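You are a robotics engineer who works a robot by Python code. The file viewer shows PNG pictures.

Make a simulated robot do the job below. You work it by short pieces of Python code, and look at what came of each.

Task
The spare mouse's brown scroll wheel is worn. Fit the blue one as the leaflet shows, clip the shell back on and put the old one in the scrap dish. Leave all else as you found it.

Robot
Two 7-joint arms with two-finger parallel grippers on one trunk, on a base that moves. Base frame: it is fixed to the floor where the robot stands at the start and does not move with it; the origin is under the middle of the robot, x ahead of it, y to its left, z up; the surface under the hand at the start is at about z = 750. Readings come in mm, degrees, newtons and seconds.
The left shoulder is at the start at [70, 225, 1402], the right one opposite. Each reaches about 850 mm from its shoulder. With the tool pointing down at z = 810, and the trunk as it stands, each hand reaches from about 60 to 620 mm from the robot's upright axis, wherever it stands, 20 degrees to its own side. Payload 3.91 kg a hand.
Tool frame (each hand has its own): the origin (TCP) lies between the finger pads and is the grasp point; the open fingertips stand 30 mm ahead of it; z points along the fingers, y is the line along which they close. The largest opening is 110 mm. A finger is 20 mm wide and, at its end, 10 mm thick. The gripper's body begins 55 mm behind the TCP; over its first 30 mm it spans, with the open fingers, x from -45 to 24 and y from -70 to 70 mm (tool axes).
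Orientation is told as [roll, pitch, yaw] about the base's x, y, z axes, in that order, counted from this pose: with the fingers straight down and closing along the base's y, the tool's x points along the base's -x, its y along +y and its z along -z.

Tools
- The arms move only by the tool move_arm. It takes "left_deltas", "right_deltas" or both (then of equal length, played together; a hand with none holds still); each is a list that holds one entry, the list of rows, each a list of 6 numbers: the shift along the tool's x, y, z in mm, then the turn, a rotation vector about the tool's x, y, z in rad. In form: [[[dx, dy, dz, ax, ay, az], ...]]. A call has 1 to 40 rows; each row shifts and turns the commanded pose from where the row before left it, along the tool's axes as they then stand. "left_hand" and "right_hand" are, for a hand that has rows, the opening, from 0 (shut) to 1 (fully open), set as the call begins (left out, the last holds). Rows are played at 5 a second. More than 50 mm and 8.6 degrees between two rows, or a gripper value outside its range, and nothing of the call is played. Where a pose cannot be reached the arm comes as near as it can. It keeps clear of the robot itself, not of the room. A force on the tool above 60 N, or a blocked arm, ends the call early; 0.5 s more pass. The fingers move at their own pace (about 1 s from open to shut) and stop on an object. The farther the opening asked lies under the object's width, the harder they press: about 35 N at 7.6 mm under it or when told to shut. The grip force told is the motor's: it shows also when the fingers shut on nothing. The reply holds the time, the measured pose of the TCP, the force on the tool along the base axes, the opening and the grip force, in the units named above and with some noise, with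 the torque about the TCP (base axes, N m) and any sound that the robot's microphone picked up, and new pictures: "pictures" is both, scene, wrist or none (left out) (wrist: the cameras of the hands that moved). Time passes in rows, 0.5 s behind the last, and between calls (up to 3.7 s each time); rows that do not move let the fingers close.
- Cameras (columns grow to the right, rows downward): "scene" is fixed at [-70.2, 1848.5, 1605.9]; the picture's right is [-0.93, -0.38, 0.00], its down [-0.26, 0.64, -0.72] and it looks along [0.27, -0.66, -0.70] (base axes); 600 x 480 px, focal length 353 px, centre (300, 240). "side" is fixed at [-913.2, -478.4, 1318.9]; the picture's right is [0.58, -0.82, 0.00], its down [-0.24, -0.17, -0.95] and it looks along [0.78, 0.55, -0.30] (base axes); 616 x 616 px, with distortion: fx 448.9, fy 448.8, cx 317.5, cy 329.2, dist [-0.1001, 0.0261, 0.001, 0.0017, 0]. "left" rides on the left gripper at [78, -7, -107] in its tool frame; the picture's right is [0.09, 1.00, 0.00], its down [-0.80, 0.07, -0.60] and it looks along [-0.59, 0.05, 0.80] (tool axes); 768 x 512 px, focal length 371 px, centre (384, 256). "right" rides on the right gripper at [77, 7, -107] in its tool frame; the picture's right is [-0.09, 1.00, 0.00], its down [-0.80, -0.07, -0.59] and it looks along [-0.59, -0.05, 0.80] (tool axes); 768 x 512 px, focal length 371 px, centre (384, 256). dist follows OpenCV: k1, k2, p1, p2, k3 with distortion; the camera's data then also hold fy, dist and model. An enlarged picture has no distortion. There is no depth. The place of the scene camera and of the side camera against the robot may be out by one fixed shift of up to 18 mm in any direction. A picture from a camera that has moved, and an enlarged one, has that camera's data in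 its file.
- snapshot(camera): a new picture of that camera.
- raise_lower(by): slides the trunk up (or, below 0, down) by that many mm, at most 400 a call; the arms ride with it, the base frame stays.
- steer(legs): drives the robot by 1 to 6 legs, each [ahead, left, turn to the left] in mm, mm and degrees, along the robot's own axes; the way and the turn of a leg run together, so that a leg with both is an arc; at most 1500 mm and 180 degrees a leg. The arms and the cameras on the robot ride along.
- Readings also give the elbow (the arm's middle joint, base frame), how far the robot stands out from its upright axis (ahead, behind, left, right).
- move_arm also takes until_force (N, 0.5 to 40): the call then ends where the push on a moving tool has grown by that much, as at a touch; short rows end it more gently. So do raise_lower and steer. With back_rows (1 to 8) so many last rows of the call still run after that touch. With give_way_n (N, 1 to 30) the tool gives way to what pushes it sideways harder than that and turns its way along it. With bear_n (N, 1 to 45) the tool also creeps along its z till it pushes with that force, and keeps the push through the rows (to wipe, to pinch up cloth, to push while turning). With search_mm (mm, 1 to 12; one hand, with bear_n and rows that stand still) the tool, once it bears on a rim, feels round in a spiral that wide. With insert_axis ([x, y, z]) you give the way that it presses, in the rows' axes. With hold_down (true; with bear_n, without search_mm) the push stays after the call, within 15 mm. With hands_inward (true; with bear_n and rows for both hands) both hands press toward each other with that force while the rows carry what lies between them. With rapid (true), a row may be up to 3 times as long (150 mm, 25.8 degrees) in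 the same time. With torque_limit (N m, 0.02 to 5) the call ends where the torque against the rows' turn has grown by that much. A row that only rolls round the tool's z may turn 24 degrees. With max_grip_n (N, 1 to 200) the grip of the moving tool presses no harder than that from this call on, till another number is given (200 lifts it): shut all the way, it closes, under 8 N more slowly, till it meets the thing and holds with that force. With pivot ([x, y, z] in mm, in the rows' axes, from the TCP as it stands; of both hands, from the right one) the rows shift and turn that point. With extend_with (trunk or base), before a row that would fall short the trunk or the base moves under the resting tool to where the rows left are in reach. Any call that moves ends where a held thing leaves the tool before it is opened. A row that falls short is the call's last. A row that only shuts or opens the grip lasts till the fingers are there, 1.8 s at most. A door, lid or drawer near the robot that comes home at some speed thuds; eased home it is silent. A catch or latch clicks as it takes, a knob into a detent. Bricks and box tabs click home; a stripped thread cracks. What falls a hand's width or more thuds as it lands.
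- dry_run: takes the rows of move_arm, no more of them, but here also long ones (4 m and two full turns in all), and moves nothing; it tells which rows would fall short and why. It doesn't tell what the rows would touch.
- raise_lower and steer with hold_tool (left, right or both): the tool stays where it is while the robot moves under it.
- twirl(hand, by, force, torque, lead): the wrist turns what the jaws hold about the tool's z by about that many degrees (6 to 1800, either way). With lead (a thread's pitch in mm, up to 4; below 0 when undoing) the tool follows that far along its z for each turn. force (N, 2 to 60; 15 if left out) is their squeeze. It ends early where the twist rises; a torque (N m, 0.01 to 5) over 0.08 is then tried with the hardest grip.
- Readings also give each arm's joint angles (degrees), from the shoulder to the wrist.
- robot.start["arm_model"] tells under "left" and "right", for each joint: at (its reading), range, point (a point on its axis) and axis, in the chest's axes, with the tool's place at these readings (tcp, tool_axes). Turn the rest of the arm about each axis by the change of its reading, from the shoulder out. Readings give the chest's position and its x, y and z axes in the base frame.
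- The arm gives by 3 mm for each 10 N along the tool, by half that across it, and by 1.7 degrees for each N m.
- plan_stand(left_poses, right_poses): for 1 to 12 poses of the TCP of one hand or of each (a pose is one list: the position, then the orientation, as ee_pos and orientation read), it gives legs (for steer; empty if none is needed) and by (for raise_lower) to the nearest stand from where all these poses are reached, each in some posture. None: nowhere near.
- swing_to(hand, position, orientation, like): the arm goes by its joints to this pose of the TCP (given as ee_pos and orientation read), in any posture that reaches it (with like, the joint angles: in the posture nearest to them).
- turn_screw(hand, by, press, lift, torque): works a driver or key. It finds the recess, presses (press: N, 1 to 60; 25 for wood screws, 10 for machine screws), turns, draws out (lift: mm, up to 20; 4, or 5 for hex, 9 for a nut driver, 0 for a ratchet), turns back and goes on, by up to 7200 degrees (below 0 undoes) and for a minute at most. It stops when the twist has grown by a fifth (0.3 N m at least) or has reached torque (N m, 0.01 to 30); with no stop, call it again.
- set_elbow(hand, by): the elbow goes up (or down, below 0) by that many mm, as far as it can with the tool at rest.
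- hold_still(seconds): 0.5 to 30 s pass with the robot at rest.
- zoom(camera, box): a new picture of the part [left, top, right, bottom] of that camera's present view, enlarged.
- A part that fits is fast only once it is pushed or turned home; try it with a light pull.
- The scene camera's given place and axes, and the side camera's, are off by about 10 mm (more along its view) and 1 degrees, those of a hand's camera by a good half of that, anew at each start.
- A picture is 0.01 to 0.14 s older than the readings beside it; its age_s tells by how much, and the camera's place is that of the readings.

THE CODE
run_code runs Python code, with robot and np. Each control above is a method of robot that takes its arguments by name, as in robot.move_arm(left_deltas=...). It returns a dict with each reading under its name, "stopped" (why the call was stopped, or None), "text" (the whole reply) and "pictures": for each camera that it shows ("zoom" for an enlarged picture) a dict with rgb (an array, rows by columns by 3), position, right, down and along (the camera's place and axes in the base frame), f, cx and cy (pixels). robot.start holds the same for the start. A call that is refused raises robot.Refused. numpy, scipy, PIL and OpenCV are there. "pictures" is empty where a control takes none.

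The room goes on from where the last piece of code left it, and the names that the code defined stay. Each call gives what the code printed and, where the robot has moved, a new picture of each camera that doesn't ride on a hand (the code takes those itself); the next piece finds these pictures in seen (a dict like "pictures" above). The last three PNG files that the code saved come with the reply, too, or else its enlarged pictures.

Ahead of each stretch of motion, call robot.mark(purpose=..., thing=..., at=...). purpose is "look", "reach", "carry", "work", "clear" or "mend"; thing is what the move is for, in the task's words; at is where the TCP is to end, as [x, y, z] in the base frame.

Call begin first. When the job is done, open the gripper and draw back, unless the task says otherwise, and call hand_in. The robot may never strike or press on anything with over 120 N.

Request:
begin()

```text
The code runs in /workdir/runs/start0.
time: 0.0
left_ee_pos: [414.1, 363.1, 921.3]
left_orientation: [-0.2, 0.2, 0.0]
left_wrist_force: [0.9, -0.2, 0.1]
left_wrist_torque: [-0.02, -0.03, 0.01]
left_grip_width: 109.8
left_finger_force: 0.1
left_joint angles: [-1.8, -1.3, 23.4, 97.2, -5.4, -95.0, -18.0]
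left_elbow: [77.6, 226.6, 1099.8]
right_ee_pos: [374.5, -8.1, 921.8]
right_orientation: [-0.1, 0.1, 0.0]
right_wrist_force: [-0.1, -0.6, -0.6]
right_wrist_torque: [0.04, -0.01, -0.02]
right_grip_width: 110.1
right_finger_force: 0.1
right_joint angles: [-1.2, 1.1, -36.0, 96.8, 1.7, -95.1, 34.3]
right_elbow: [78.9, -217.1, 1101.4]
trunk travel left (down, up): [-896.0, 43.0]
robot x, y, heading: [2.5, -1.7, -0.1]
stands out: [461.0, 265.0, 434.0, 290.0]
chest position: [3.2, 1.2, 1400.2]
chest axes: [[1.0, 0.0, -0.0026], [0.0, 1.0, -0.001], [0.0026, 0.001, 1.0]]
at 0 s; pictures: scene, side
```

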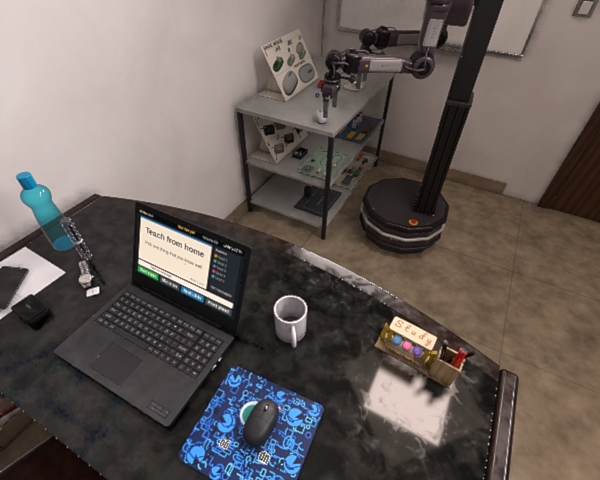

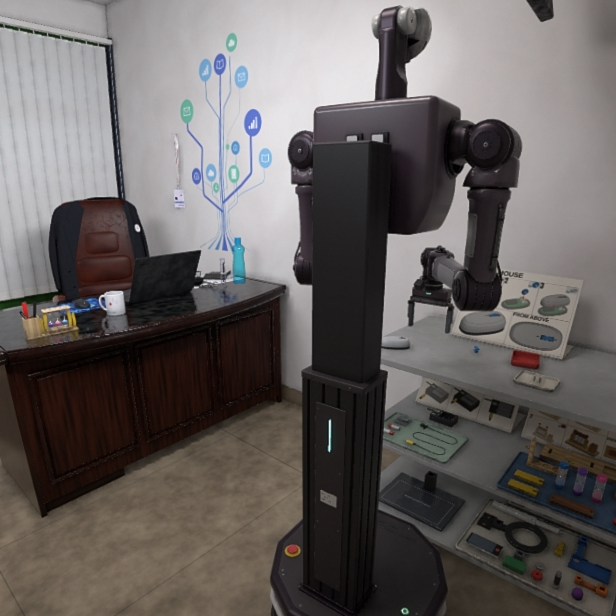

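```python
from PIL import Image
def save(p,name):
    Image.fromarray(p['rgb']).save(name)
print(robot.start.keys())
r=robot.snapshot(camera='left'); L0=r['pictures']['left']; save(L0,'l0.png')
r=robot.snapshot(camera='right'); R0=r['pictures']['right']; save(R0,'r0.png')
r=robot.zoom(camera='side',box=[440,260,600,400]); save(r['pictures']['zoom'],'z0.png')
print({k:v for k,v in L0.items() if k!='rgb'})
print({k:v for k,v in R0.items() if k!='rgb'})
print(robot.start['arm_model'])
```

```text
dict_keys(['stopped', 'text', 'time', 'left_ee_pos', 'left_orientation', 'left_wrist_force', 'left_wrist_torque', 'left_grip_width', 'left_finger_force', 'left_joint angles', 'left_elbow', 'right_ee_pos', 'right_orientation', 'right_wrist_force', 'right_wrist_torque', 'right_grip_width', 'right_finger_force', 'right_joint angles', 'right_elbow', 'trunk travel left (down, up)', 'robot x, y, heading', 'stands out', 'chest position', 'chest axes', 'pictures', 'arm_model'])
{'position': array([ 338.1,  356.2, 1027.9]), 'right': array([-0.0873,  0.9962, -0.0019]), 'down': array([0.8013, 0.0713, 0.594 ]), 'along': array([ 0.5919,  0.0504, -0.8045]), 'f': 371.2, 'cx': 384.0, 'cy': 256.0, 'age_s': 0.029}
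{'position': array([ 296.4,   -1.2, 1028.4]), 'right': array([8.760e-02, 9.961e-01, 4.000e-04]), 'down': array([ 0.8014, -0.0707,  0.594 ]), 'along': array([ 0.5918, -0.0517, -0.8045]), 'f': 371.2, 'cx': 384.0, 'cy': 256.0, 'age_s': 0.033}
{'left': {'at': [-1.83, -1.34, 23.39, 97.24, -5.44, -94.96, -18.01], 'range': [[-66.0, 170.0], [-23.0, 147.0], [-147.0, 147.0], [2.0, 144.0], [-84.0, 84.0], [-115.0, 115.0], [-172.0, 172.0]], 'point': [[66.4, 153.6, 0.5], [66.4, 223.6, 0.6], [63.7, 221.6, -89.4], [75.9, 224.9, -299.9], [338.0, 338.4, -294.1], [409.0, 361.5, -287.3], [409.2, 361.6, -342.3]], 'axis': [[0.0, -1.0, -0.001], [0.9996, 0.0, -0.0294], [0.0294, 0.0224, 0.9993], [0.3975, -0.9176, 0.0089], [-0.0864, -0.0278, 0.9959], [0.3091, -0.951, 0.0003], [-0.0042, -0.001, 1.0]], 'slides': [False, False, False, False, False, False, False], 'tcp': [409.8, 361.7, -477.3], 'tool_axes': [[-1.0, 0.0, -0.0042], [0.0, 1.0, 0.001], [0.0042, 0.001, -1.0]]}, 'right': {'at': [-1.21, 1.12, -35.99, 96.81, 1.71, -95.1, 34.31], 'range': [[-66.0, 170.0], [-23.0, 147.0], [-147.0, 147.0], [2.0, 144.0], [-84.0, 84.0], [-115.0, 115.0], [-172.0, 172.0]], 'point': [[66.4, -156.4, 0.2], [66.4, -226.4, 0.1], [64.7, -228.0, -89.8], [77.0, -220.2, -300.3], [308.1, -52.3, -293.7], [369.7, -10.2, -286.7], [370.0, -10.1, -341.7]], 'axis': [[0.0, -1.0, -0.001], [-0.9998, 0.0, 0.0185], [-0.0185, -0.0186, -0.9997], [0.5878, -0.809, 0.0042], [0.0776, 0.0512, -0.9957], [0.5636, -0.8261, 0.0015], [0.0042, 0.0011, -1.0]], 'slides': [False, False, False, False, False, False, False], 'tcp': [370.5, -10.0, -476.7], 'tool_axes': [[-1.0, 0.0, -0.0042], [0.0, 1.0, 0.0011], [0.0042, 0.0011, -1.0]]}}
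at 0 s; pictures: l0.png, r0.png, z0.png
```

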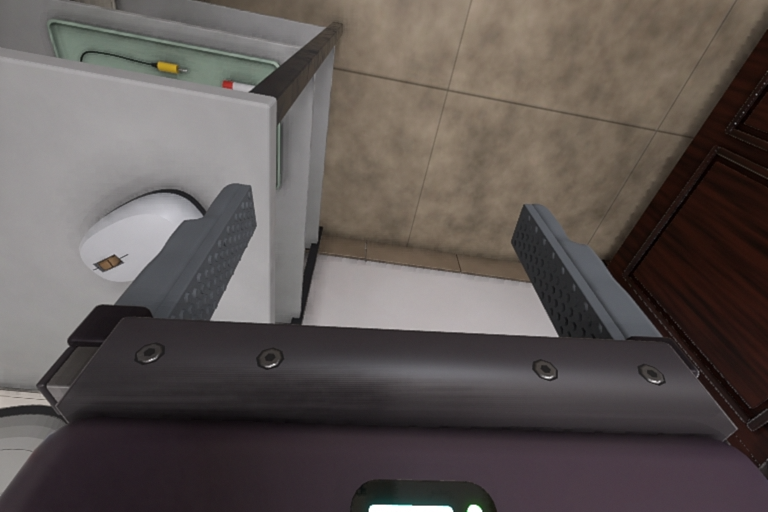

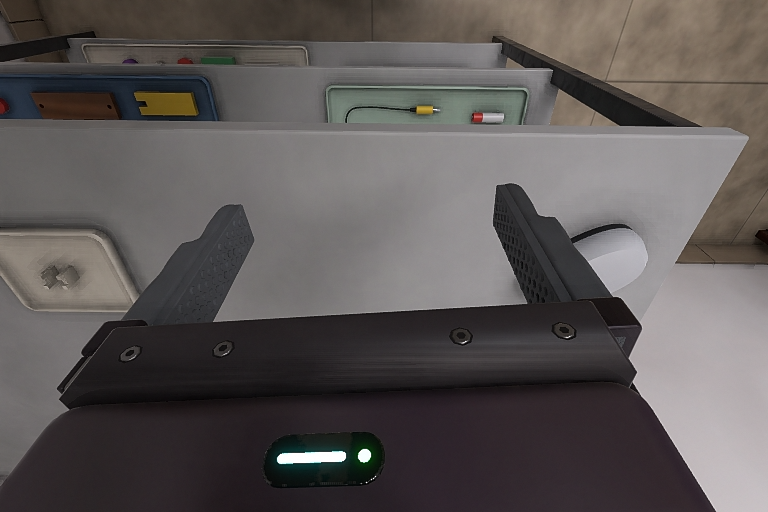

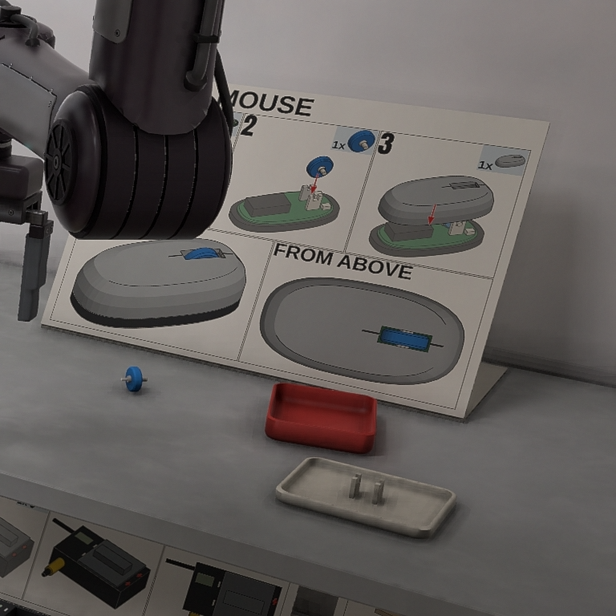

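```python
r=robot.zoom(camera='scene',box=[240,20,360,140]); save(r['pictures']['zoom'],'z1.png')
r=robot.zoom(camera='side',box=[490,280,590,370]); save(r['pictures']['zoom'],'z2.png')
r=robot.zoom(camera='left',box=[60,160,240,310]); save(r['pictures']['zoom'],'z3.png')
```

```text
at 0 s; pictures: z1.png, z2.png, z3.png
```

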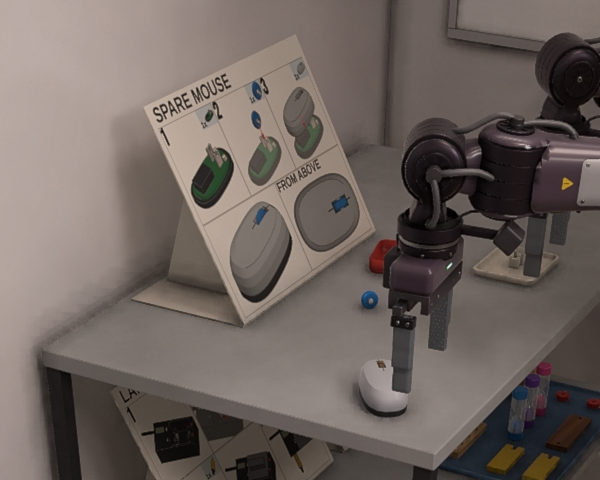

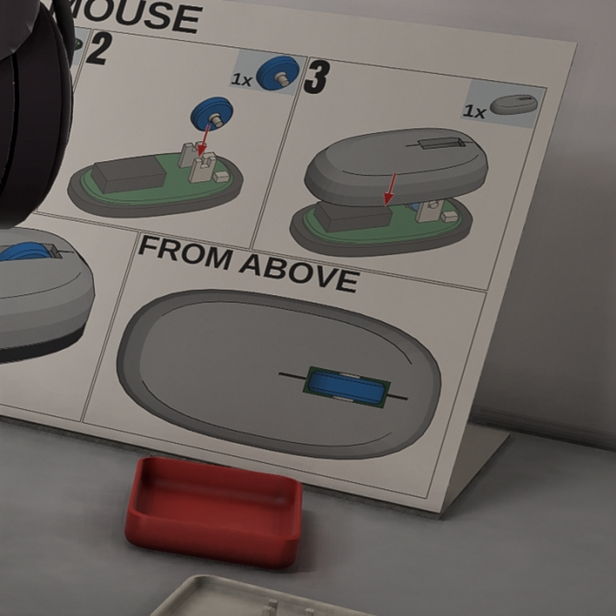

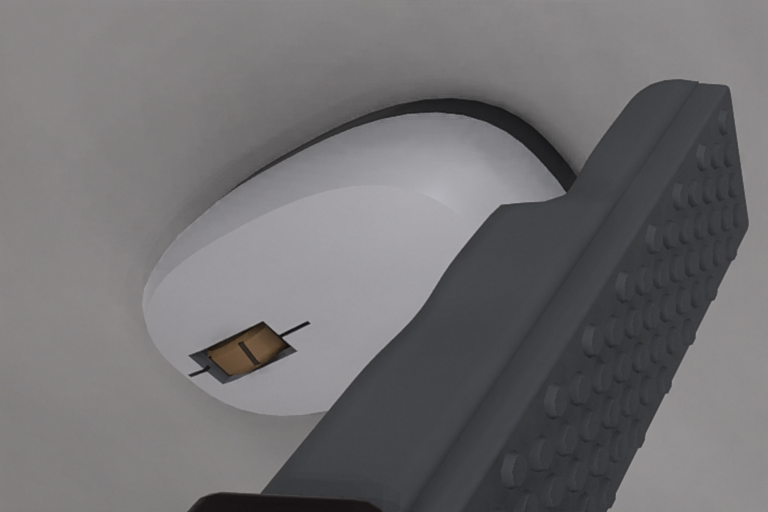

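```python
r=robot.zoom(camera='scene',box=[262,24,322,88]); save(r['pictures']['zoom'],'z1.png')
r=robot.zoom(camera='side',box=[365,315,425,365]); save(r['pictures']['zoom'],'z2.png')
r=robot.zoom(camera='right',box=[0,200,180,330]); save(r['pictures']['zoom'],'z3.png')
```

```text
at 0 s; pictures: z1.png, z2.png, z3.png
```

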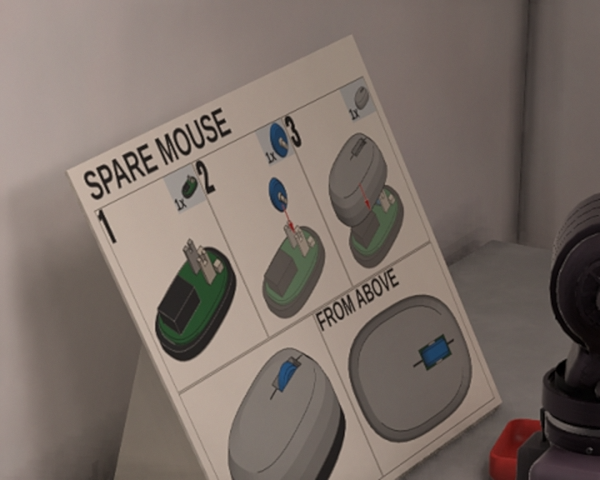

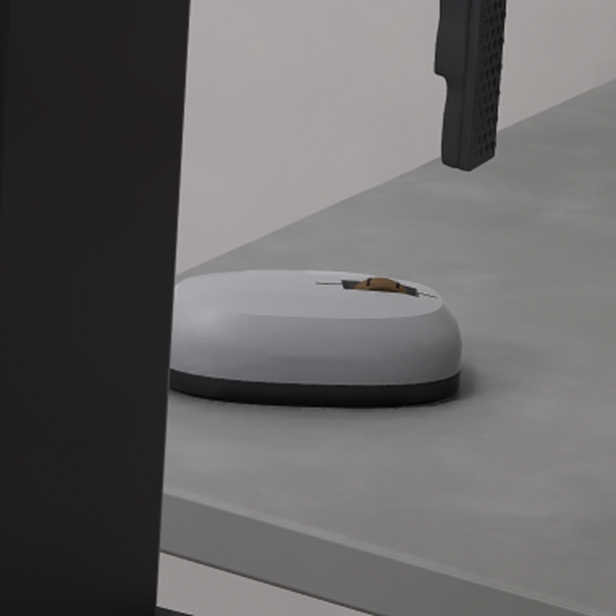

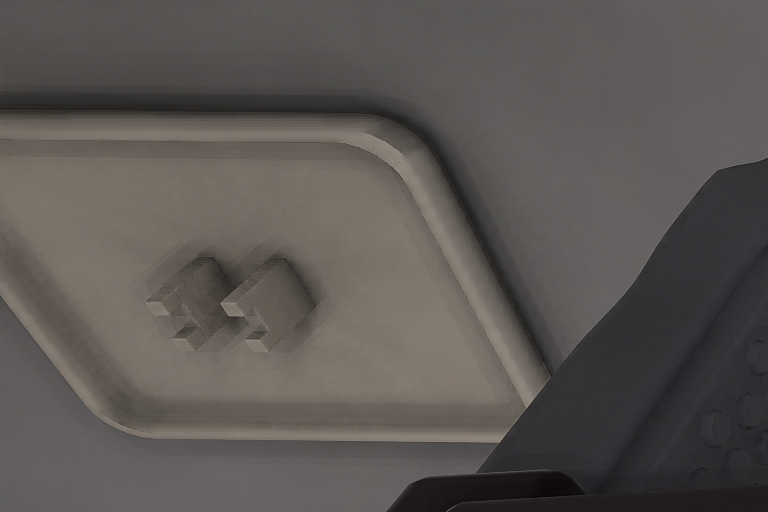

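```python
r=robot.zoom(camera='scene',box=[300,62,360,110]); save(r['pictures']['zoom'],'z1.png')
r=robot.zoom(camera='side',box=[455,325,505,375]); save(r['pictures']['zoom'],'z2.png')
r=robot.zoom(camera='side',box=[500,335,570,405]); save(r['pictures']['zoom'],'z3.png')
```

```text
at 0 s; pictures: z1.png, z2.png, z3.png
```

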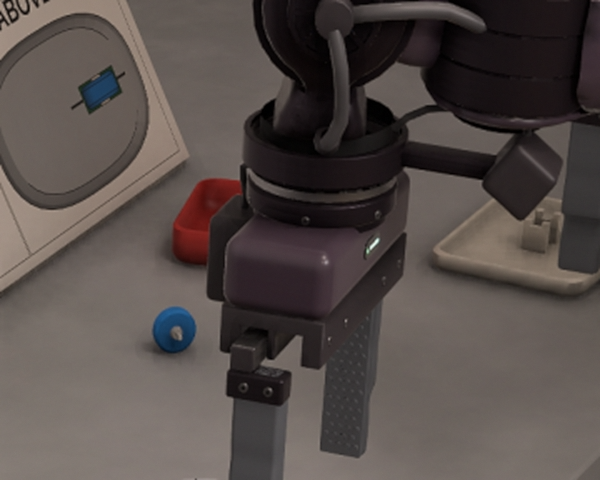

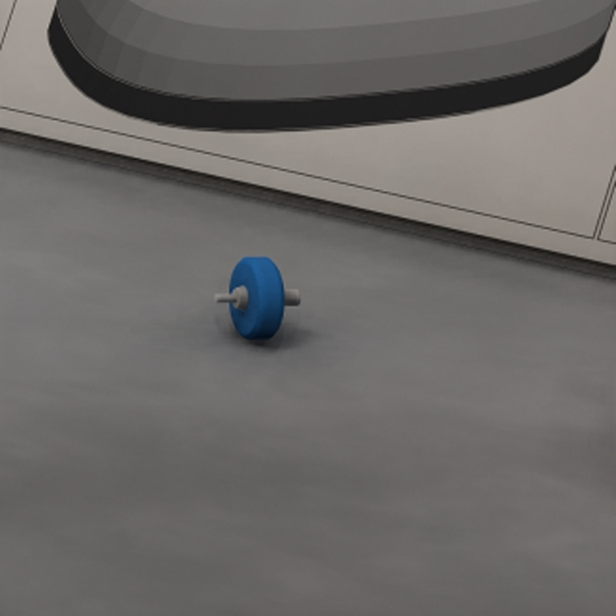

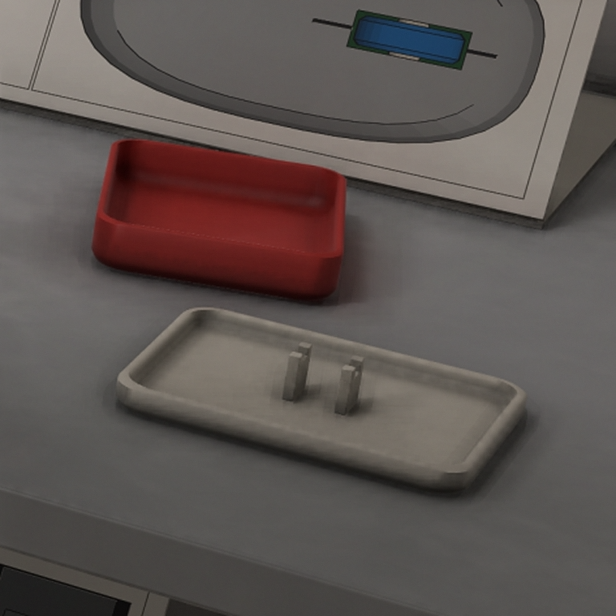

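```python
import cv2
from scipy.spatial.transform import Rotation as Rot
def ray(p,u,v):
    if 'dist' in p and p.get('dist') is not None and np.any(p['dist']):
        K=np.array([[p['f'],0,p['cx']],[0,p.get('fy',p['f']),p['cy']],[0,0,1]])
        x,y=cv2.undistortPoints(np.array([[[u,v]]],float),K,np.array(p['dist'],float))[0,0]
    else:
        x=(u-p['cx'])/p['f']; y=(v-p['cy'])/p.get('fy',p['f'])
    d=np.array(p['along'])+x*np.array(p['right'])+y*np.array(p['down'])
    return np.array(p['position'],float), d/np.linalg.norm(d)
def onz(p,u,v,z):
    o,d=ray(p,u,v); return o+d*(z-o[2])/d[2]
def proj(p,X):
    d=np.array(X,float)-np.array(p['position'])
    z=d@p['along']
    return np.array([p['cx']+p['f']*(d@p['right'])/z, p['cy']+p.get('fy',p['f'])*(d@p['down'])/z])
def tri(obs):
    A=np.zeros((3,3));b=np.zeros(3)
    rs=[ray(*o) for o in obs]
    for o,d in rs:
        M=np.eye(3)-np.outer(d,d);A+=M;b+=M@o
    X=np.linalg.solve(A,b)
    return X,[np.linalg.norm(np.cross(X-o,d)) for o,d in rs]
def zoom(cam,box,name=None):
    p=robot.zoom(camera=cam,box=box)['pictures']['zoom']
    if name: save(p,name)
    return p
Zl=zoom('left',[60,160,240,310]); Zs=zoom('side',[365,315,425,365]); Zc=zoom('scene',[300,90,345,130],'z1.png')
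Zr=zoom('right',[520,195,680,315],'z2.png')
Zc2=zoom('scene',[300,62,360,110]); Zs2=zoom('side',[455,325,505,375]); Zs3=zoom('side',[500,335,570,405])
print({k:v for k,v in Zl.items() if k!='rgb'})
print('wheel',tri([(Zl,245,350),(Zs,380,281)]))
print('blue',tri([(Zc2,174,329),(Zs2,257,298)]), onz(Zc2,174,329,762), onz(Zs2,257,298,762))
print('table corner', tri([(L0,275,99),(R0,748,137)]))
print('red',onz(Zs3,222,200,768), 'tray', onz(Zs3,322,405,753), onz(R0,62,272,753))
```

```text
{'position': array([ 338.1,  356.2, 1027.9]), 'right': array([-0.0873,  0.9962, -0.0019]), 'down': array([0.8013, 0.0713, 0.594 ]), 'along': array([ 0.5919,  0.0504, -0.8045]), 'f': 1267.1, 'cx': 1182.7, 'cy': 327.7, 'age_s': 0.029}
wheel (array([529.9447187 , 160.1309247 , 802.86702505]), [np.float64(1.3027091658725767), np.float64(1.3027091658725591)])
blue (array([615.54272929, -87.60526593, 783.29300282]), [np.float64(0.4832739645255777), np.float64(0.48327396452522337)]) [ 632.7378523  -136.55685666  762.        ] [677.78888927 -71.8655597  762.        ]
table corner (array([418.52360976, 279.66684329, 733.27702627]), [np.float64(2.5615749112303776), np.float64(2.561574911230359)])
red [ 676.32636611 -246.75771572  768.        ] tray [ 512.15504584 -314.65069455  753.        ] [ 490.90589149 -325.92950383  753.        ]
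at 0 s; pictures: z1.png, z2.png
```

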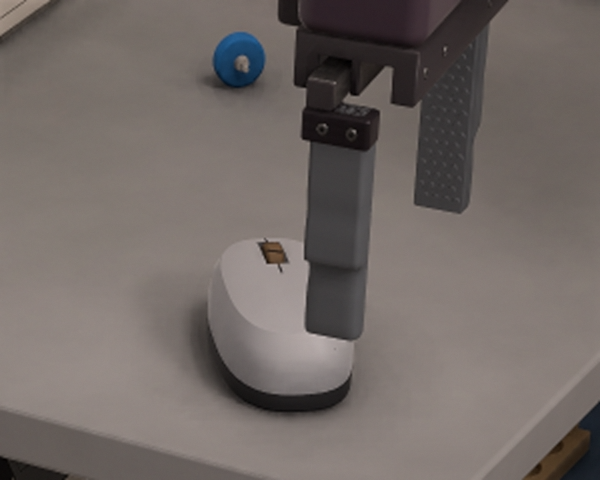

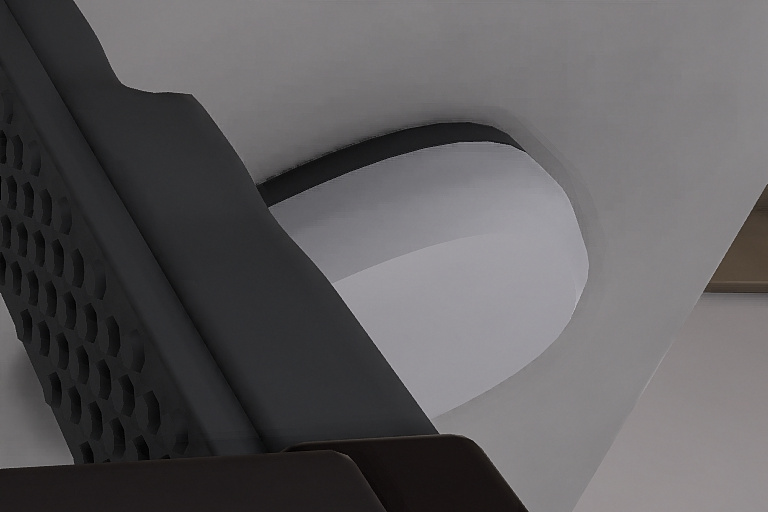

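```python
FL1=zoom('left',[180,170,300,290],'z1.png'); FL2=zoom('left',[480,185,600,305],'z2.png')
for p in (FL1,FL2): print({k:v for k,v in p.items() if k!='rgb'}, p['rgb'].shape)
```

```text
{'position': array([ 338.1,  356.2, 1027.9]), 'right': array([-0.0873,  0.9962, -0.0019]), 'down': array([0.8013, 0.0713, 0.594 ]), 'along': array([ 0.5919,  0.0504, -0.8045]), 'f': 1583.8, 'cx': 998.4, 'cy': 366.9, 'age_s': 0.029} (512, 768, 3)
{'position': array([ 338.1,  356.2, 1027.9]), 'right': array([-0.0873,  0.9962, -0.0019]), 'down': array([0.8013, 0.0713, 0.594 ]), 'along': array([ 0.5919,  0.0504, -0.8045]), 'f': 1583.8, 'cx': -281.6, 'cy': 302.9, 'age_s': 0.029} (512, 768, 3)
at 0 s; pictures: z1.png, z2.png
```

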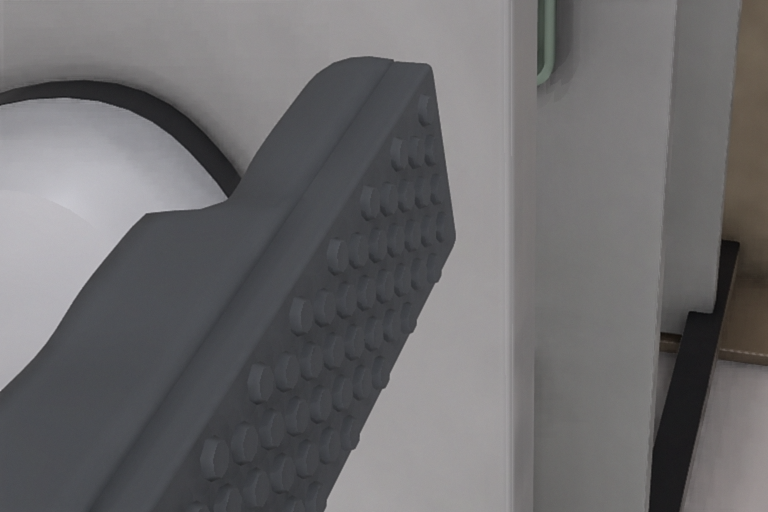

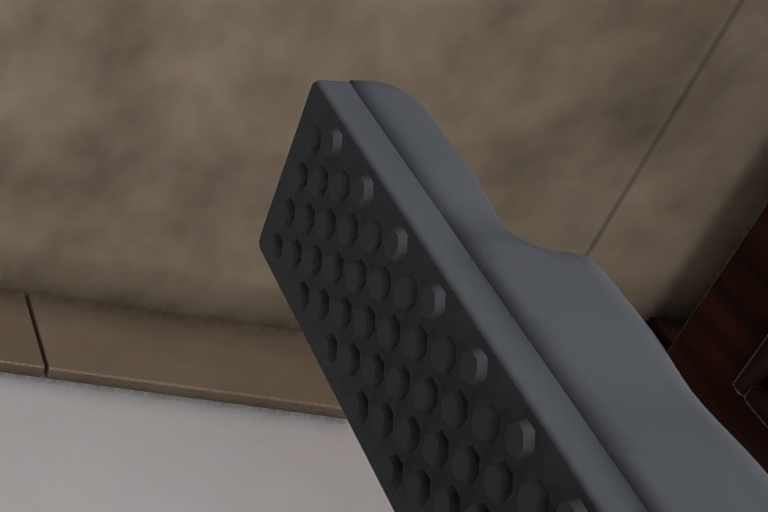

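```python
FR1=zoom('right',[180,185,300,305],'z1.png'); FR2=zoom('right',[460,170,580,290],'z2.png')
for p in (FR1,FR2): print({k:v for k,v in p.items() if k!='rgb'}, p['rgb'].shape)
r=robot.snapshot(camera='right'); print(r.keys()); print(r['text'])
```

```text
{'position': array([ 296.4,   -1.2, 1028.4]), 'right': array([8.760e-02, 9.961e-01, 4.000e-04]), 'down': array([ 0.8014, -0.0707,  0.594 ]), 'along': array([ 0.5918, -0.0517, -0.8045]), 'f': 1583.8, 'cx': 998.4, 'cy': 302.9, 'age_s': 0.033} (512, 768, 3)
{'position': array([ 296.4,   -1.2, 1028.4]), 'right': array([8.760e-02, 9.961e-01, 4.000e-04]), 'down': array([ 0.8014, -0.0707,  0.594 ]), 'along': array([ 0.5918, -0.0517, -0.8045]), 'f': 1583.8, 'cx': -196.3, 'cy': 366.9, 'age_s': 0.033} (512, 768, 3)
dict_keys(['stopped', 'text', 'taken', 'pictures'])
taken
at 0 s; pictures: z1.png, z2.png
```

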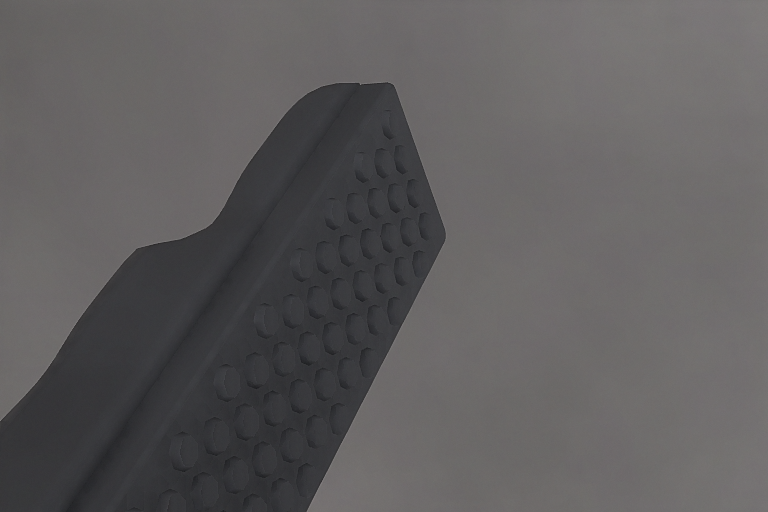

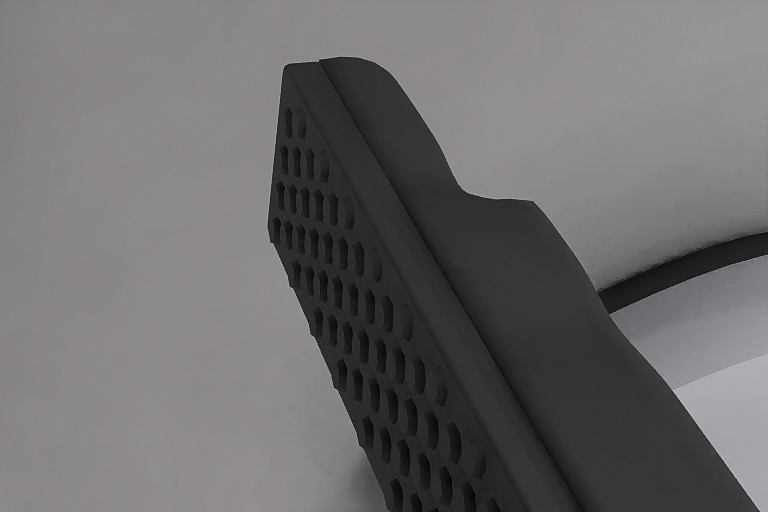

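```python
R0tool=np.array([[-1,0,0],[0,1,0],[0,0,-1.]]).T
def Rof(o): return Rot.from_euler('xyz',o,degrees=True).as_matrix()@R0tool
S=robot.start
def pose(r,h): return np.array(r[h+'_ee_pos'],float),Rof(r[h+'_orientation'])
for h,p in (('left',L0),('right',R0)):
    t,R=pose(S,h)
    print(h,R.T@(p['position']-t),R.T@p['right'],R.T@p['down'],R.T@p['along'])
for h,ps in (('left',(FL1,FL2)),('right',(FR1,FR2))):
    t,R=pose(S,h)
    for p,s in zip(ps,(-1,1)):
        print(h,s,[proj(p,t+R@np.array([x,55*s,30])).round(1) for x in (10,-10)])
```

```text
left [  76.37164042   -7.2711331  -106.30932773] [ 0.08729284  0.99620163 -0.00127268] [-0.79922167  0.06921637 -0.59703869] [-0.59470462  0.05320069  0.80224816]
right [  78.28593305    6.71417568 -106.47540811] [-0.08759917  0.99609752 -0.00229141] [-0.80036205 -0.07173906 -0.5952735 ] [-0.59320322 -0.05029761  0.8035549 ]
left -1 [array([419. ,  24.3]), array([445.1, 210.1])]
left 1 [array([302.1,  52.8]), array([242.9, 225.3])]
right -1 [array([421.8,  73.9]), array([480. , 243.9])]
right 1 [array([380.1,  44.8]), array([354.6, 227.5])]
at 0 s; pictures: none, as the robot has not moved
```

```python
A1=zoom('scene',[300,100,350,145],'z1.png')
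A2=zoom('side',[395,290,465,360],'z2.png')
A3=zoom('scene',[335,60,375,95],'z3.png')
for h in ('left','right'):
    t,R=pose(S,h)
    for s in (-1,1):
        X=t+R@np.array([0,60*s,30])
        print(h,s,X.round(1),[proj(p,X).round(1) for p in (A1,A2,A3)])
```

```text
left -1 [414.  303.  891.5] [array([349.3,  98.7]), array([-368.6,  223.4]), array([-48. , 675.5])]
left 1 [414.  423.  891.1] [array([256.2, 214.3]), array([-609.9,  181.1]), array([-167.7,  824.1])]
right -1 [374.4 -68.2 891.9] [array([ 663.9, -184.7]), array([485. , 410.5]), array([356.4, 311.1])]
right 1 [374.4  51.8 891.7] [array([596.7, -97. ]), array([164.4, 352. ]), array([270.1, 423.9])]
at 0 s; pictures: z1.png, z2.png, z3.png
```

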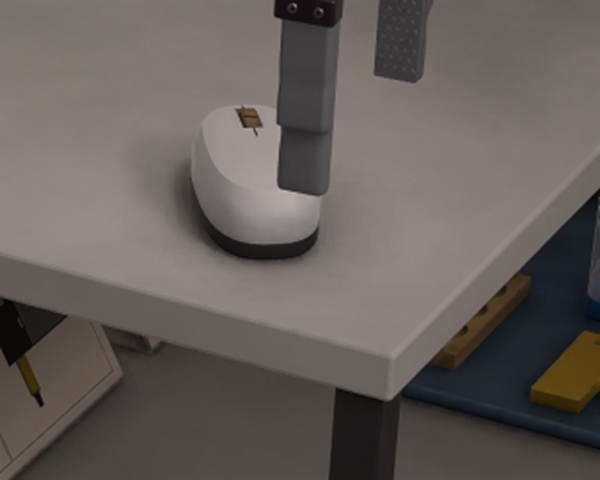

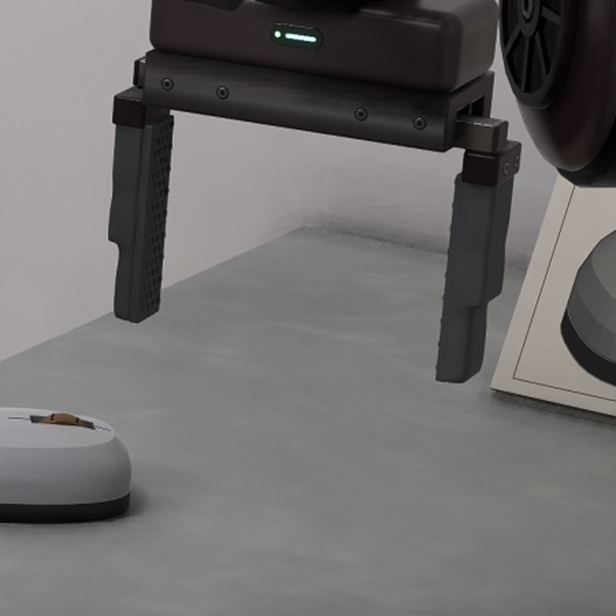

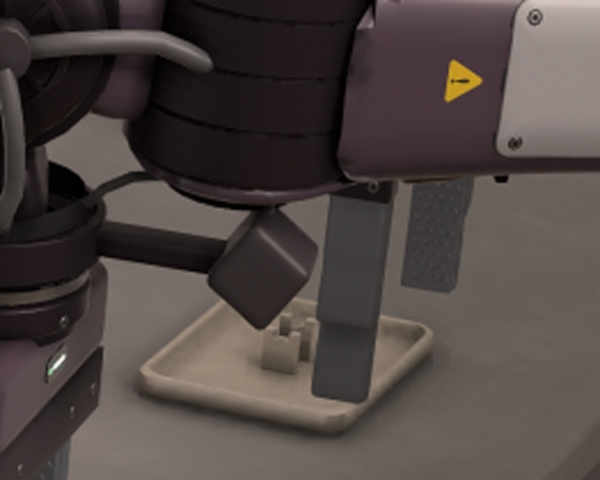

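```python
from scipy.optimize import least_squares
def corr(p,c):
    # c: 3 shift + 3 rot (deg) in camera axes
    B=np.array([p['right'],p['down'],p['along']],float).T
    U,_,Vt=np.linalg.svd(B);B=U@Vt
    B2=B@Rot.from_rotvec(np.radians(c[3:6])).as_matrix()
    q=dict(p);q['position']=np.array(p['position'])+B@c[:3];q['right'],q['down'],q['along']=B2.T
    return q
Zr3=zoom('right',[0,200,180,330])
ZLc=zoom('left',[230,60,320,130],'z1.png'); ZRc=zoom('right',[690,100,768,170],'z2.png')
tl,Rl=pose(S,'left');tr,Rr=pose(S,'right')
def TL(*a): return tl+Rl@np.array(a,float)
def TR(*a): return tr+Rr@np.array(a,float)
known=[('scene',A1,398,79,TL(0,-55,30),1),('scene',A1,303,193,TL(0,64,30),1),('scene',A3,429,290,TR(0,-55,30),1),('scene',A3,339,399,TR(0,64,30),1),
('side',A2,137,317,TR(0,60,30),1),('side',A2,459,378,TR(0,-60,30),1),
('left',FL1,431,63,TL(9.5,-55,30),.6),('left',FL1,456,241,TL(-9.5,-55,30),.6),('left',FL2,316,80,TL(9.5,55,30),.6),('left',FL2,259,244,TL(-9.5,55,30),.6),
('right',FR1,393,82,TR(9.5,-55,30),.6),('right',FR1,446,238,TR(-9.5,-55,30),.6),('right',FR2,286,63,TR(9.5,55,30),.6),('right',FR2,267,236,TR(-9.5,55,30),.6)]
free={'corner':[('scene',A1,390,357),('left',L0,275,98),('right',R0,748,137)],
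'brown':[('scene',A1,249,114),('left',Zl,248,353),('side',Zs,382,279)],
'blue':[('scene',Zc2,174,329),('side',Zs2,257,298)],
'posts':[('scene',A3,291,327),('side',Zs3,325,356),('right',Zr3,206,324)]}
cams=['scene','side','left','right']
def perp(p,u,v,X):
    o,d=ray(p,u,v); e=(X-o)-((X-o)@d)*d
    return e
def res(x):
    C={c:x[6*i:6*i+6] for i,c in enumerate(cams)}
    out=[]
    for c in cams:
        s=(8,.7) if c in('scene','side') else (4,.4)
        out+=list(C[c][:3]/s[0])+list(C[c][3:]/s[1])
    for c,p,u,v,X,s in known: out+=list(perp(corr(p,C[c]),u,v,X)/s)
    for j,(k,ob) in enumerate(free.items()):
        X=x[24+3*j:27+3*j]
        for c,p,u,v in ob: out+=list(perp(corr(p,C[c]),u,v,X)/1.2)
    out.append((x[26]-750)/5)
    return np.array(out)
x0=np.r_[np.zeros(24),418,280,750,530,160,780,620,-90,762,490,-325,770]
sol=least_squares(res,x0);x=sol.x
CAL={c:x[6*i:6*i+6] for i,c in enumerate(cams)}
for c in cams: print(c,CAL[c].round(2))
for j,k in enumerate(free): print(k,x[24+3*j:27+3*j].round(1))
print(sol.cost)
zt=x[26]
pl=corr(Zl,CAL['left'])
a=onz(pl,190,375,zt+32);b=onz(pl,309,323,zt+32);print(a,b,np.degrees(np.arctan2(*(a-b)[1::-1])))
pr=corr(R0,CAL['right']);print(onz(pr,0,121,zt),onz(pr,700,130,zt))
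print('red',onz(corr(Zs3,CAL['side']),222,200,zt+20))
```

```text
scene [-2.4  -0.09 -0.6  -0.42 -0.25 -1.17]
side [ 2.59 -1.16  1.89 -0.56  0.28  0.01]
left [-1.57 -3.78  0.79 -0.38  0.07  0.21]
right [ 5.23  0.2  -8.58 -0.03  0.35 -0.28]
corner [412.4 282.7 746.6]
brown [538.3 150.2 787.7]
blue [647.  -92.1 760.1]
posts [ 494.9 -326.   767.7]
14.650882382669973
[554.95346295 124.7685194  778.61984266] [535.7919201  159.60621603 778.61984266] -61.188183864811826
[ 353.63750131 -292.86885233  746.61984266] [403.81663169 241.85004726 746.61984266]
red [ 645.13473872 -263.26868581  766.61984266]
at 0 s; pictures: z1.png, z2.png
```

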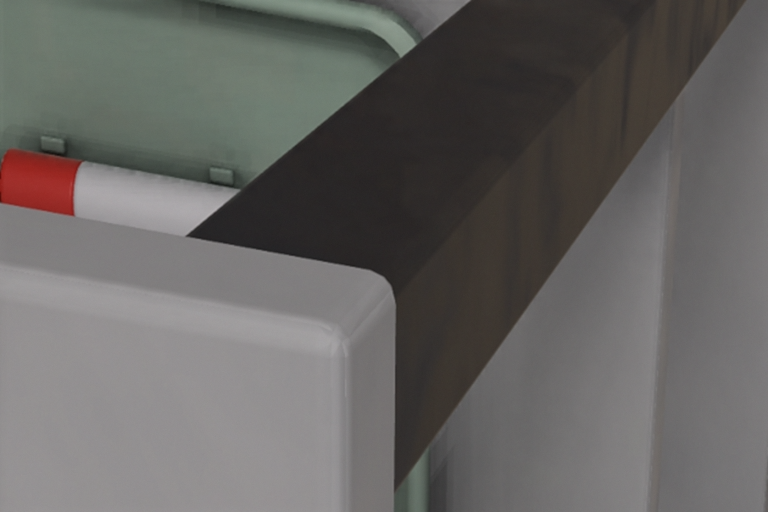

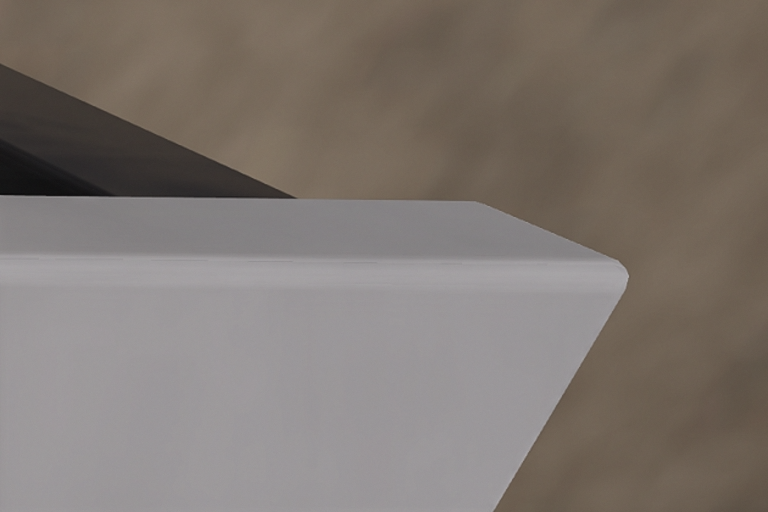

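```python
free['corner']=[('scene',A1,390,357),('left',ZLc,343,338),('right',ZRc,630,274)]
sol=least_squares(res,x0);x=sol.x
CAL={c:x[6*i:6*i+6] for i,c in enumerate(cams)}
for c in cams: print(c,CAL[c].round(2))
for j,k in enumerate(free): print(k,x[24+3*j:27+3*j].round(1))
print(sol.cost)
zt=x[26]
pl=corr(Zl,CAL['left'])
a=onz(pl,190,375,zt+34);b=onz(pl,309,323,zt+34);print(a,b,np.degrees(np.arctan2(*(a-b)[1::-1])))
for uv in [(440,98),(520,115),(575,180),(300,152)]: print(onz(pl,*uv,zt+1).round(1))
pr=corr(R0,CAL['right']);print(onz(pr,0,125,zt),onz(pr,700,135,zt))
print('red',onz(corr(Zs3,CAL['side']),222,200,zt+20))
lp=[[522,180,795,0,0,-60],[522,180,860,0,0,-60]]
rp=[[538,150,795,0,0,30],[538,150,860,0,0,30],[647,-92,785,0,0,90],[645,-263,810,0,0,0]]
r=robot.plan_stand(left_poses=lp,right_poses=rp);print(r['text'])
ZL=zoom('side',[510,278,550,318],'z1.png')
```

```text
scene [-3.58  0.49  4.49 -0.33 -0.25 -1.04]
side [ 1.8  -0.54  0.33 -0.56  0.3  -0.09]
left [-1.56 -3.01  0.56 -0.07  0.08  0.31]
right [ 6.24 -0.42 -7.86 -0.24  0.01 -0.22]
corner [414.9 279.7 747. ]
brown [537.7 150.  787.8]
blue [646.5 -92.7 760.9]
posts [ 494.4 -326.8  768.5]
10.248576001982588
[551.09173027 127.60441621 781.0296591 ] [532.31176207 161.92973989 781.0296591 ] -61.31618104654615
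[487.2 189.  748. ]
[490.2 207.  748. ]
[507.5 216.7 748. ]
[505.  150.7 748. ]
[ 356.10256415 -295.64587343  747.0296591 ] [409.00633642 241.06673597 747.0296591 ]
red [ 646.10196144 -263.65815126  767.0296591 ]
legs: [[75.0, 75.0, 0.0]]
by: -300.0
at 0 s; pictures: scene, side, z1.png
```

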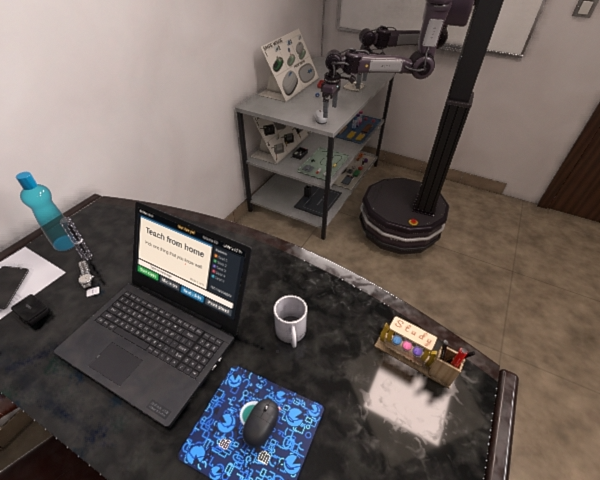

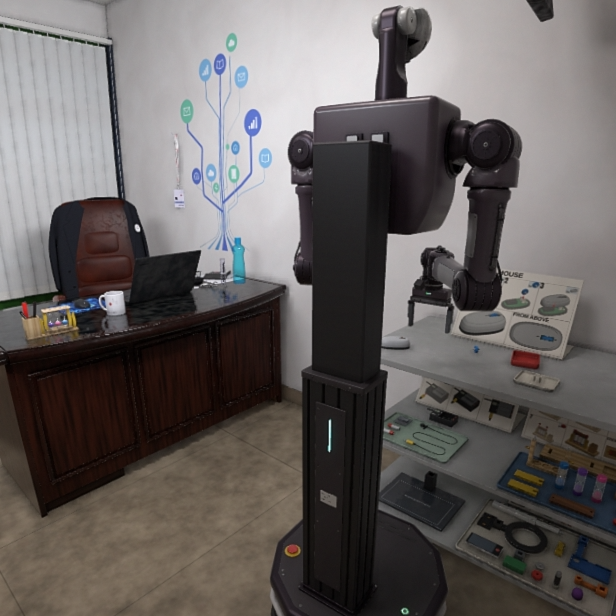

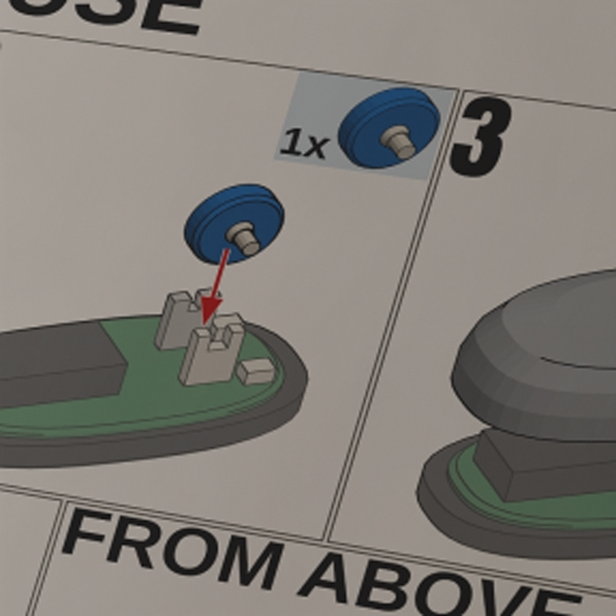

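```python
LOG=[]
def show(r,hs=('left','right')):
    print('t',r.get('time'),'stopped',r['stopped'])
    for h in hs:
        print(h,r[h+'_ee_pos'],r[h+'_orientation'],'F',r[h+'_wrist_force'],'w',r[h+'_grip_width'],'gf',r[h+'_finger_force'],'J',r[h+'_joint angles'])
robot.mark(purpose='reach',thing='spare mouse shell',at=[529,168,790])
r=robot.steer(legs=[[70,45,0]],hold_tool='right');LOG.append(r)
print(r['text'])
L1=robot.snapshot(camera='left')['pictures']['left'];R1=robot.snapshot(camera='right')['pictures']['right']
save(L1,'l.png')
for h,p in (('left',L1),('right',R1)):
    t,R=pose(r,h)
    print(h,R.T@(p['position']-t),R.T@p['right'],R.T@p['down'],R.T@p['along'])
```

```text
time: 2.7
left_ee_pos: [482.8, 407.2, 921.2]
left_orientation: [-0.2, 0.2, 0.0]
left_wrist_force: [0.5, 0.0, -0.8]
left_wrist_torque: [-0.01, -0.02, 0.02]
left_grip_width: 109.8
left_finger_force: 0.1
left_joint angles: [-1.7, -1.3, 23.4, 97.1, -5.4, -95.0, -18.0]
left_elbow: [148.2, 270.6, 1100.6]
right_ee_pos: [374.5, -8.9, 922.2]
right_orientation: [-0.1, 0.1, 0.0]
right_wrist_force: [0.5, -0.1, 0.0]
right_wrist_torque: [-0.01, 0.02, -0.03]
right_grip_width: 110.1
right_finger_force: 0.1
right_joint angles: [-14.0, 10.6, -35.7, 111.3, 2.5, -93.8, 34.5]
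right_elbow: [82.0, -222.6, 1109.0]
trunk travel left (down, up): [-896.0, 44.0]
robot x, y, heading: [68.8, 44.4, 0.0]
stands out: [462.0, 265.0, 433.0, 336.0]
chest position: [71.3, 46.0, 1402.0]
chest axes: [[1.0, 0.0, -0.0024], [0.0, 1.0, -0.0008], [0.0024, 0.0008, 1.0]]
left [  78.07581885   -7.07530236 -107.50407717] [ 0.08829702  0.99609745 -0.00246882] [-0.80022655  0.06942124 -0.59564289] [-0.59320812  0.05460419  0.8032485 ]
right [  77.68750476    7.31260214 -107.37749976] [-0.0881051   0.99610345  0.00110771] [-0.80086293 -0.07013819 -0.59477717] [-0.59240391 -0.0531969   0.80396136]
at 3 s; pictures: scene, side, l.png
```

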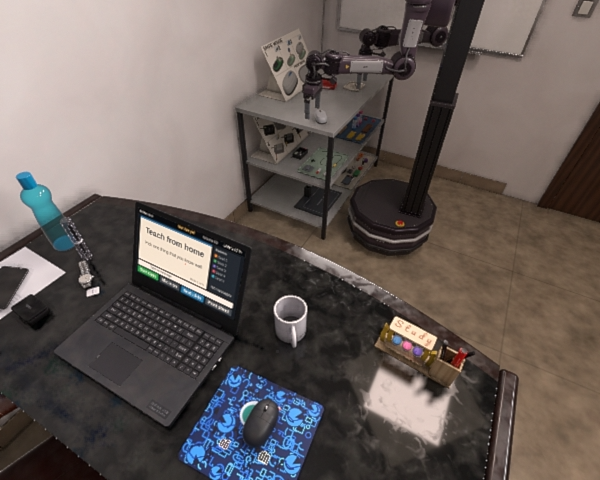

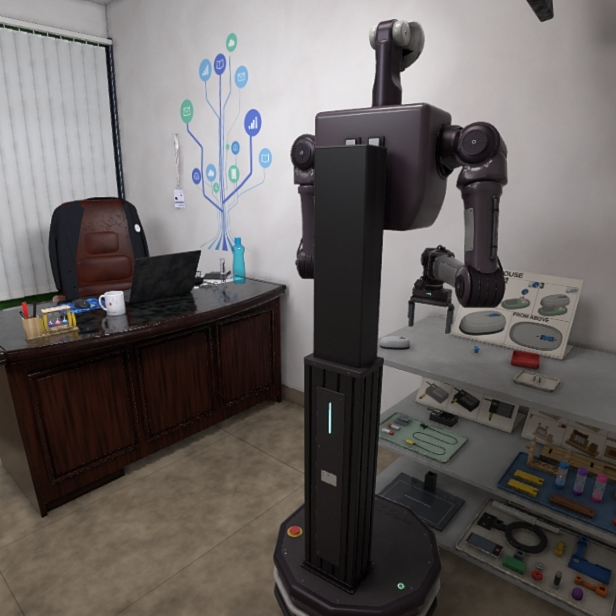

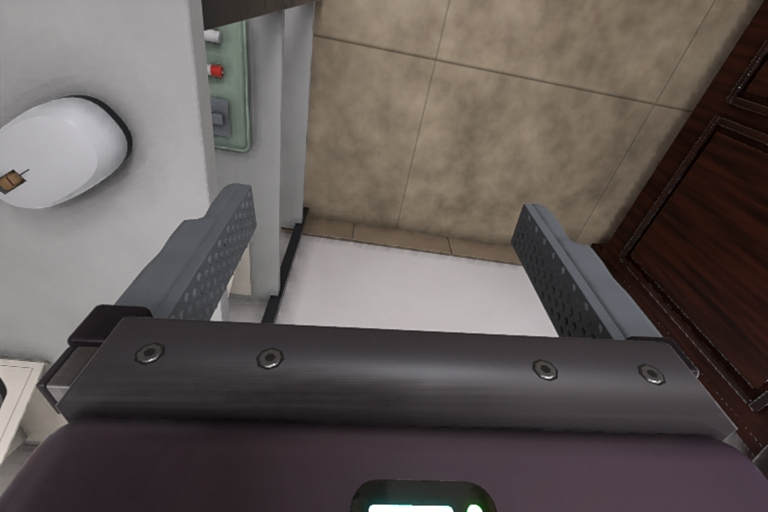

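```python
ZL1=zoom('left',[0,85,180,215])
CMD={'left':(np.array([483.0,407.3,921.3]),Rof([-0.1,0.1,0])),'right':(np.array([374.5,-8.5,922.]),Rof([-0.1,0.1,0]))}
def ease(n):
    s=np.arange(1,n+1)/n
    return 0.5*s+0.5*(0.5-0.5*np.cos(np.pi*s))
def path(h,wps,n=None,step=30.,astep=6.5):
    # smooth path through the waypoints (pos,R); returns list of poses
    P=[CMD[h][0]]+[np.array(w[0],float) for w in wps]; Rs=[CMD[h][1]]+[w[1] for w in wps]
    c=[max(np.linalg.norm(P[i+1]-P[i])/step,np.degrees(Rot.from_matrix(Rs[i].T@Rs[i+1]).magnitude())/astep,1e-3) for i in range(len(wps))]
    T=np.r_[0,np.cumsum(c)]
    if n is None: n=max(1,int(np.ceil(T[-1])))
    from scipy.interpolate import PchipInterpolator
    from scipy.spatial.transform import Slerp
    ts=np.clip(ease(n)*T[-1],0,T[-1])
    ps=PchipInterpolator(T,np.array(P))(ts); rs=Slerp(T,Rot.from_matrix(np.array(Rs)))(ts).as_matrix()
    return list(zip(ps,rs))
def rows_of(h,poses):
    p,R=CMD[h];rows=[]
    for q,Q in poses:
        rows.append([float(v) for v in np.r_[R.T@(q-p),Rot.from_matrix(R.T@Q).as_rotvec()]]);p,R=q,Q
    return rows
def go(left=None,right=None,n=None,step=30.,hold=0,dry=False,**kw):
    W={h:w for h,w in (('left',left),('right',right)) if w is not None}
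    if n is None: n=max(len(path(h,w,step=step)) for h,w in W.items())
    PP={h:path(h,w,n=n) for h,w in W.items()}
    args={h+'_deltas':[rows_of(h,PP[h])+[[0.]*6]*hold] for h in W}
    if dry:
        r=robot.dry_run(**args);print(r['text']);return r
    r=robot.move_arm(**args,**kw);LOG.append(r)
    for h in W:
        CMD[h]=PP[h][-1] if not r['stopped'] else pose(r,h)
    show(r,list(W))
    return r
def Y(psi,pitch=0): return Rof([0,pitch,psi])
def snap(h,name=None):
    p=robot.snapshot(camera=h)['pictures'][h]
    if name: save(p,name)
    return p
go(left=[([526,174,935],Y(-61))],right=[([395,45,935],Y(29))],dry=True)
r=go(left=[([526,174,935],Y(-61))],right=[([395,45,935],Y(29))])
L2=snap('left','l.png');R2=snap('right','r.png')
```

```text
every row is in reach
t 5.9 stopped None
left [523.1, 172.2, 934.8] [0.0, -0.1, -60.9] F [0.4, 0.1, -0.4] w 109.8 gf 0.0 J [3.0, -3.1, -8.0, 93.2, -22.4, -97.0, -30.6]
right [393.5, 42.1, 935.0] [0.2, 0.0, 28.9] F [-0.1, -0.1, -0.8] w 110.1 gf 0.1 J [-7.0, 4.1, -38.4, 105.2, -8.6, -97.0, 18.3]
at 6 s; pictures: scene, side, l.png, r.png
```

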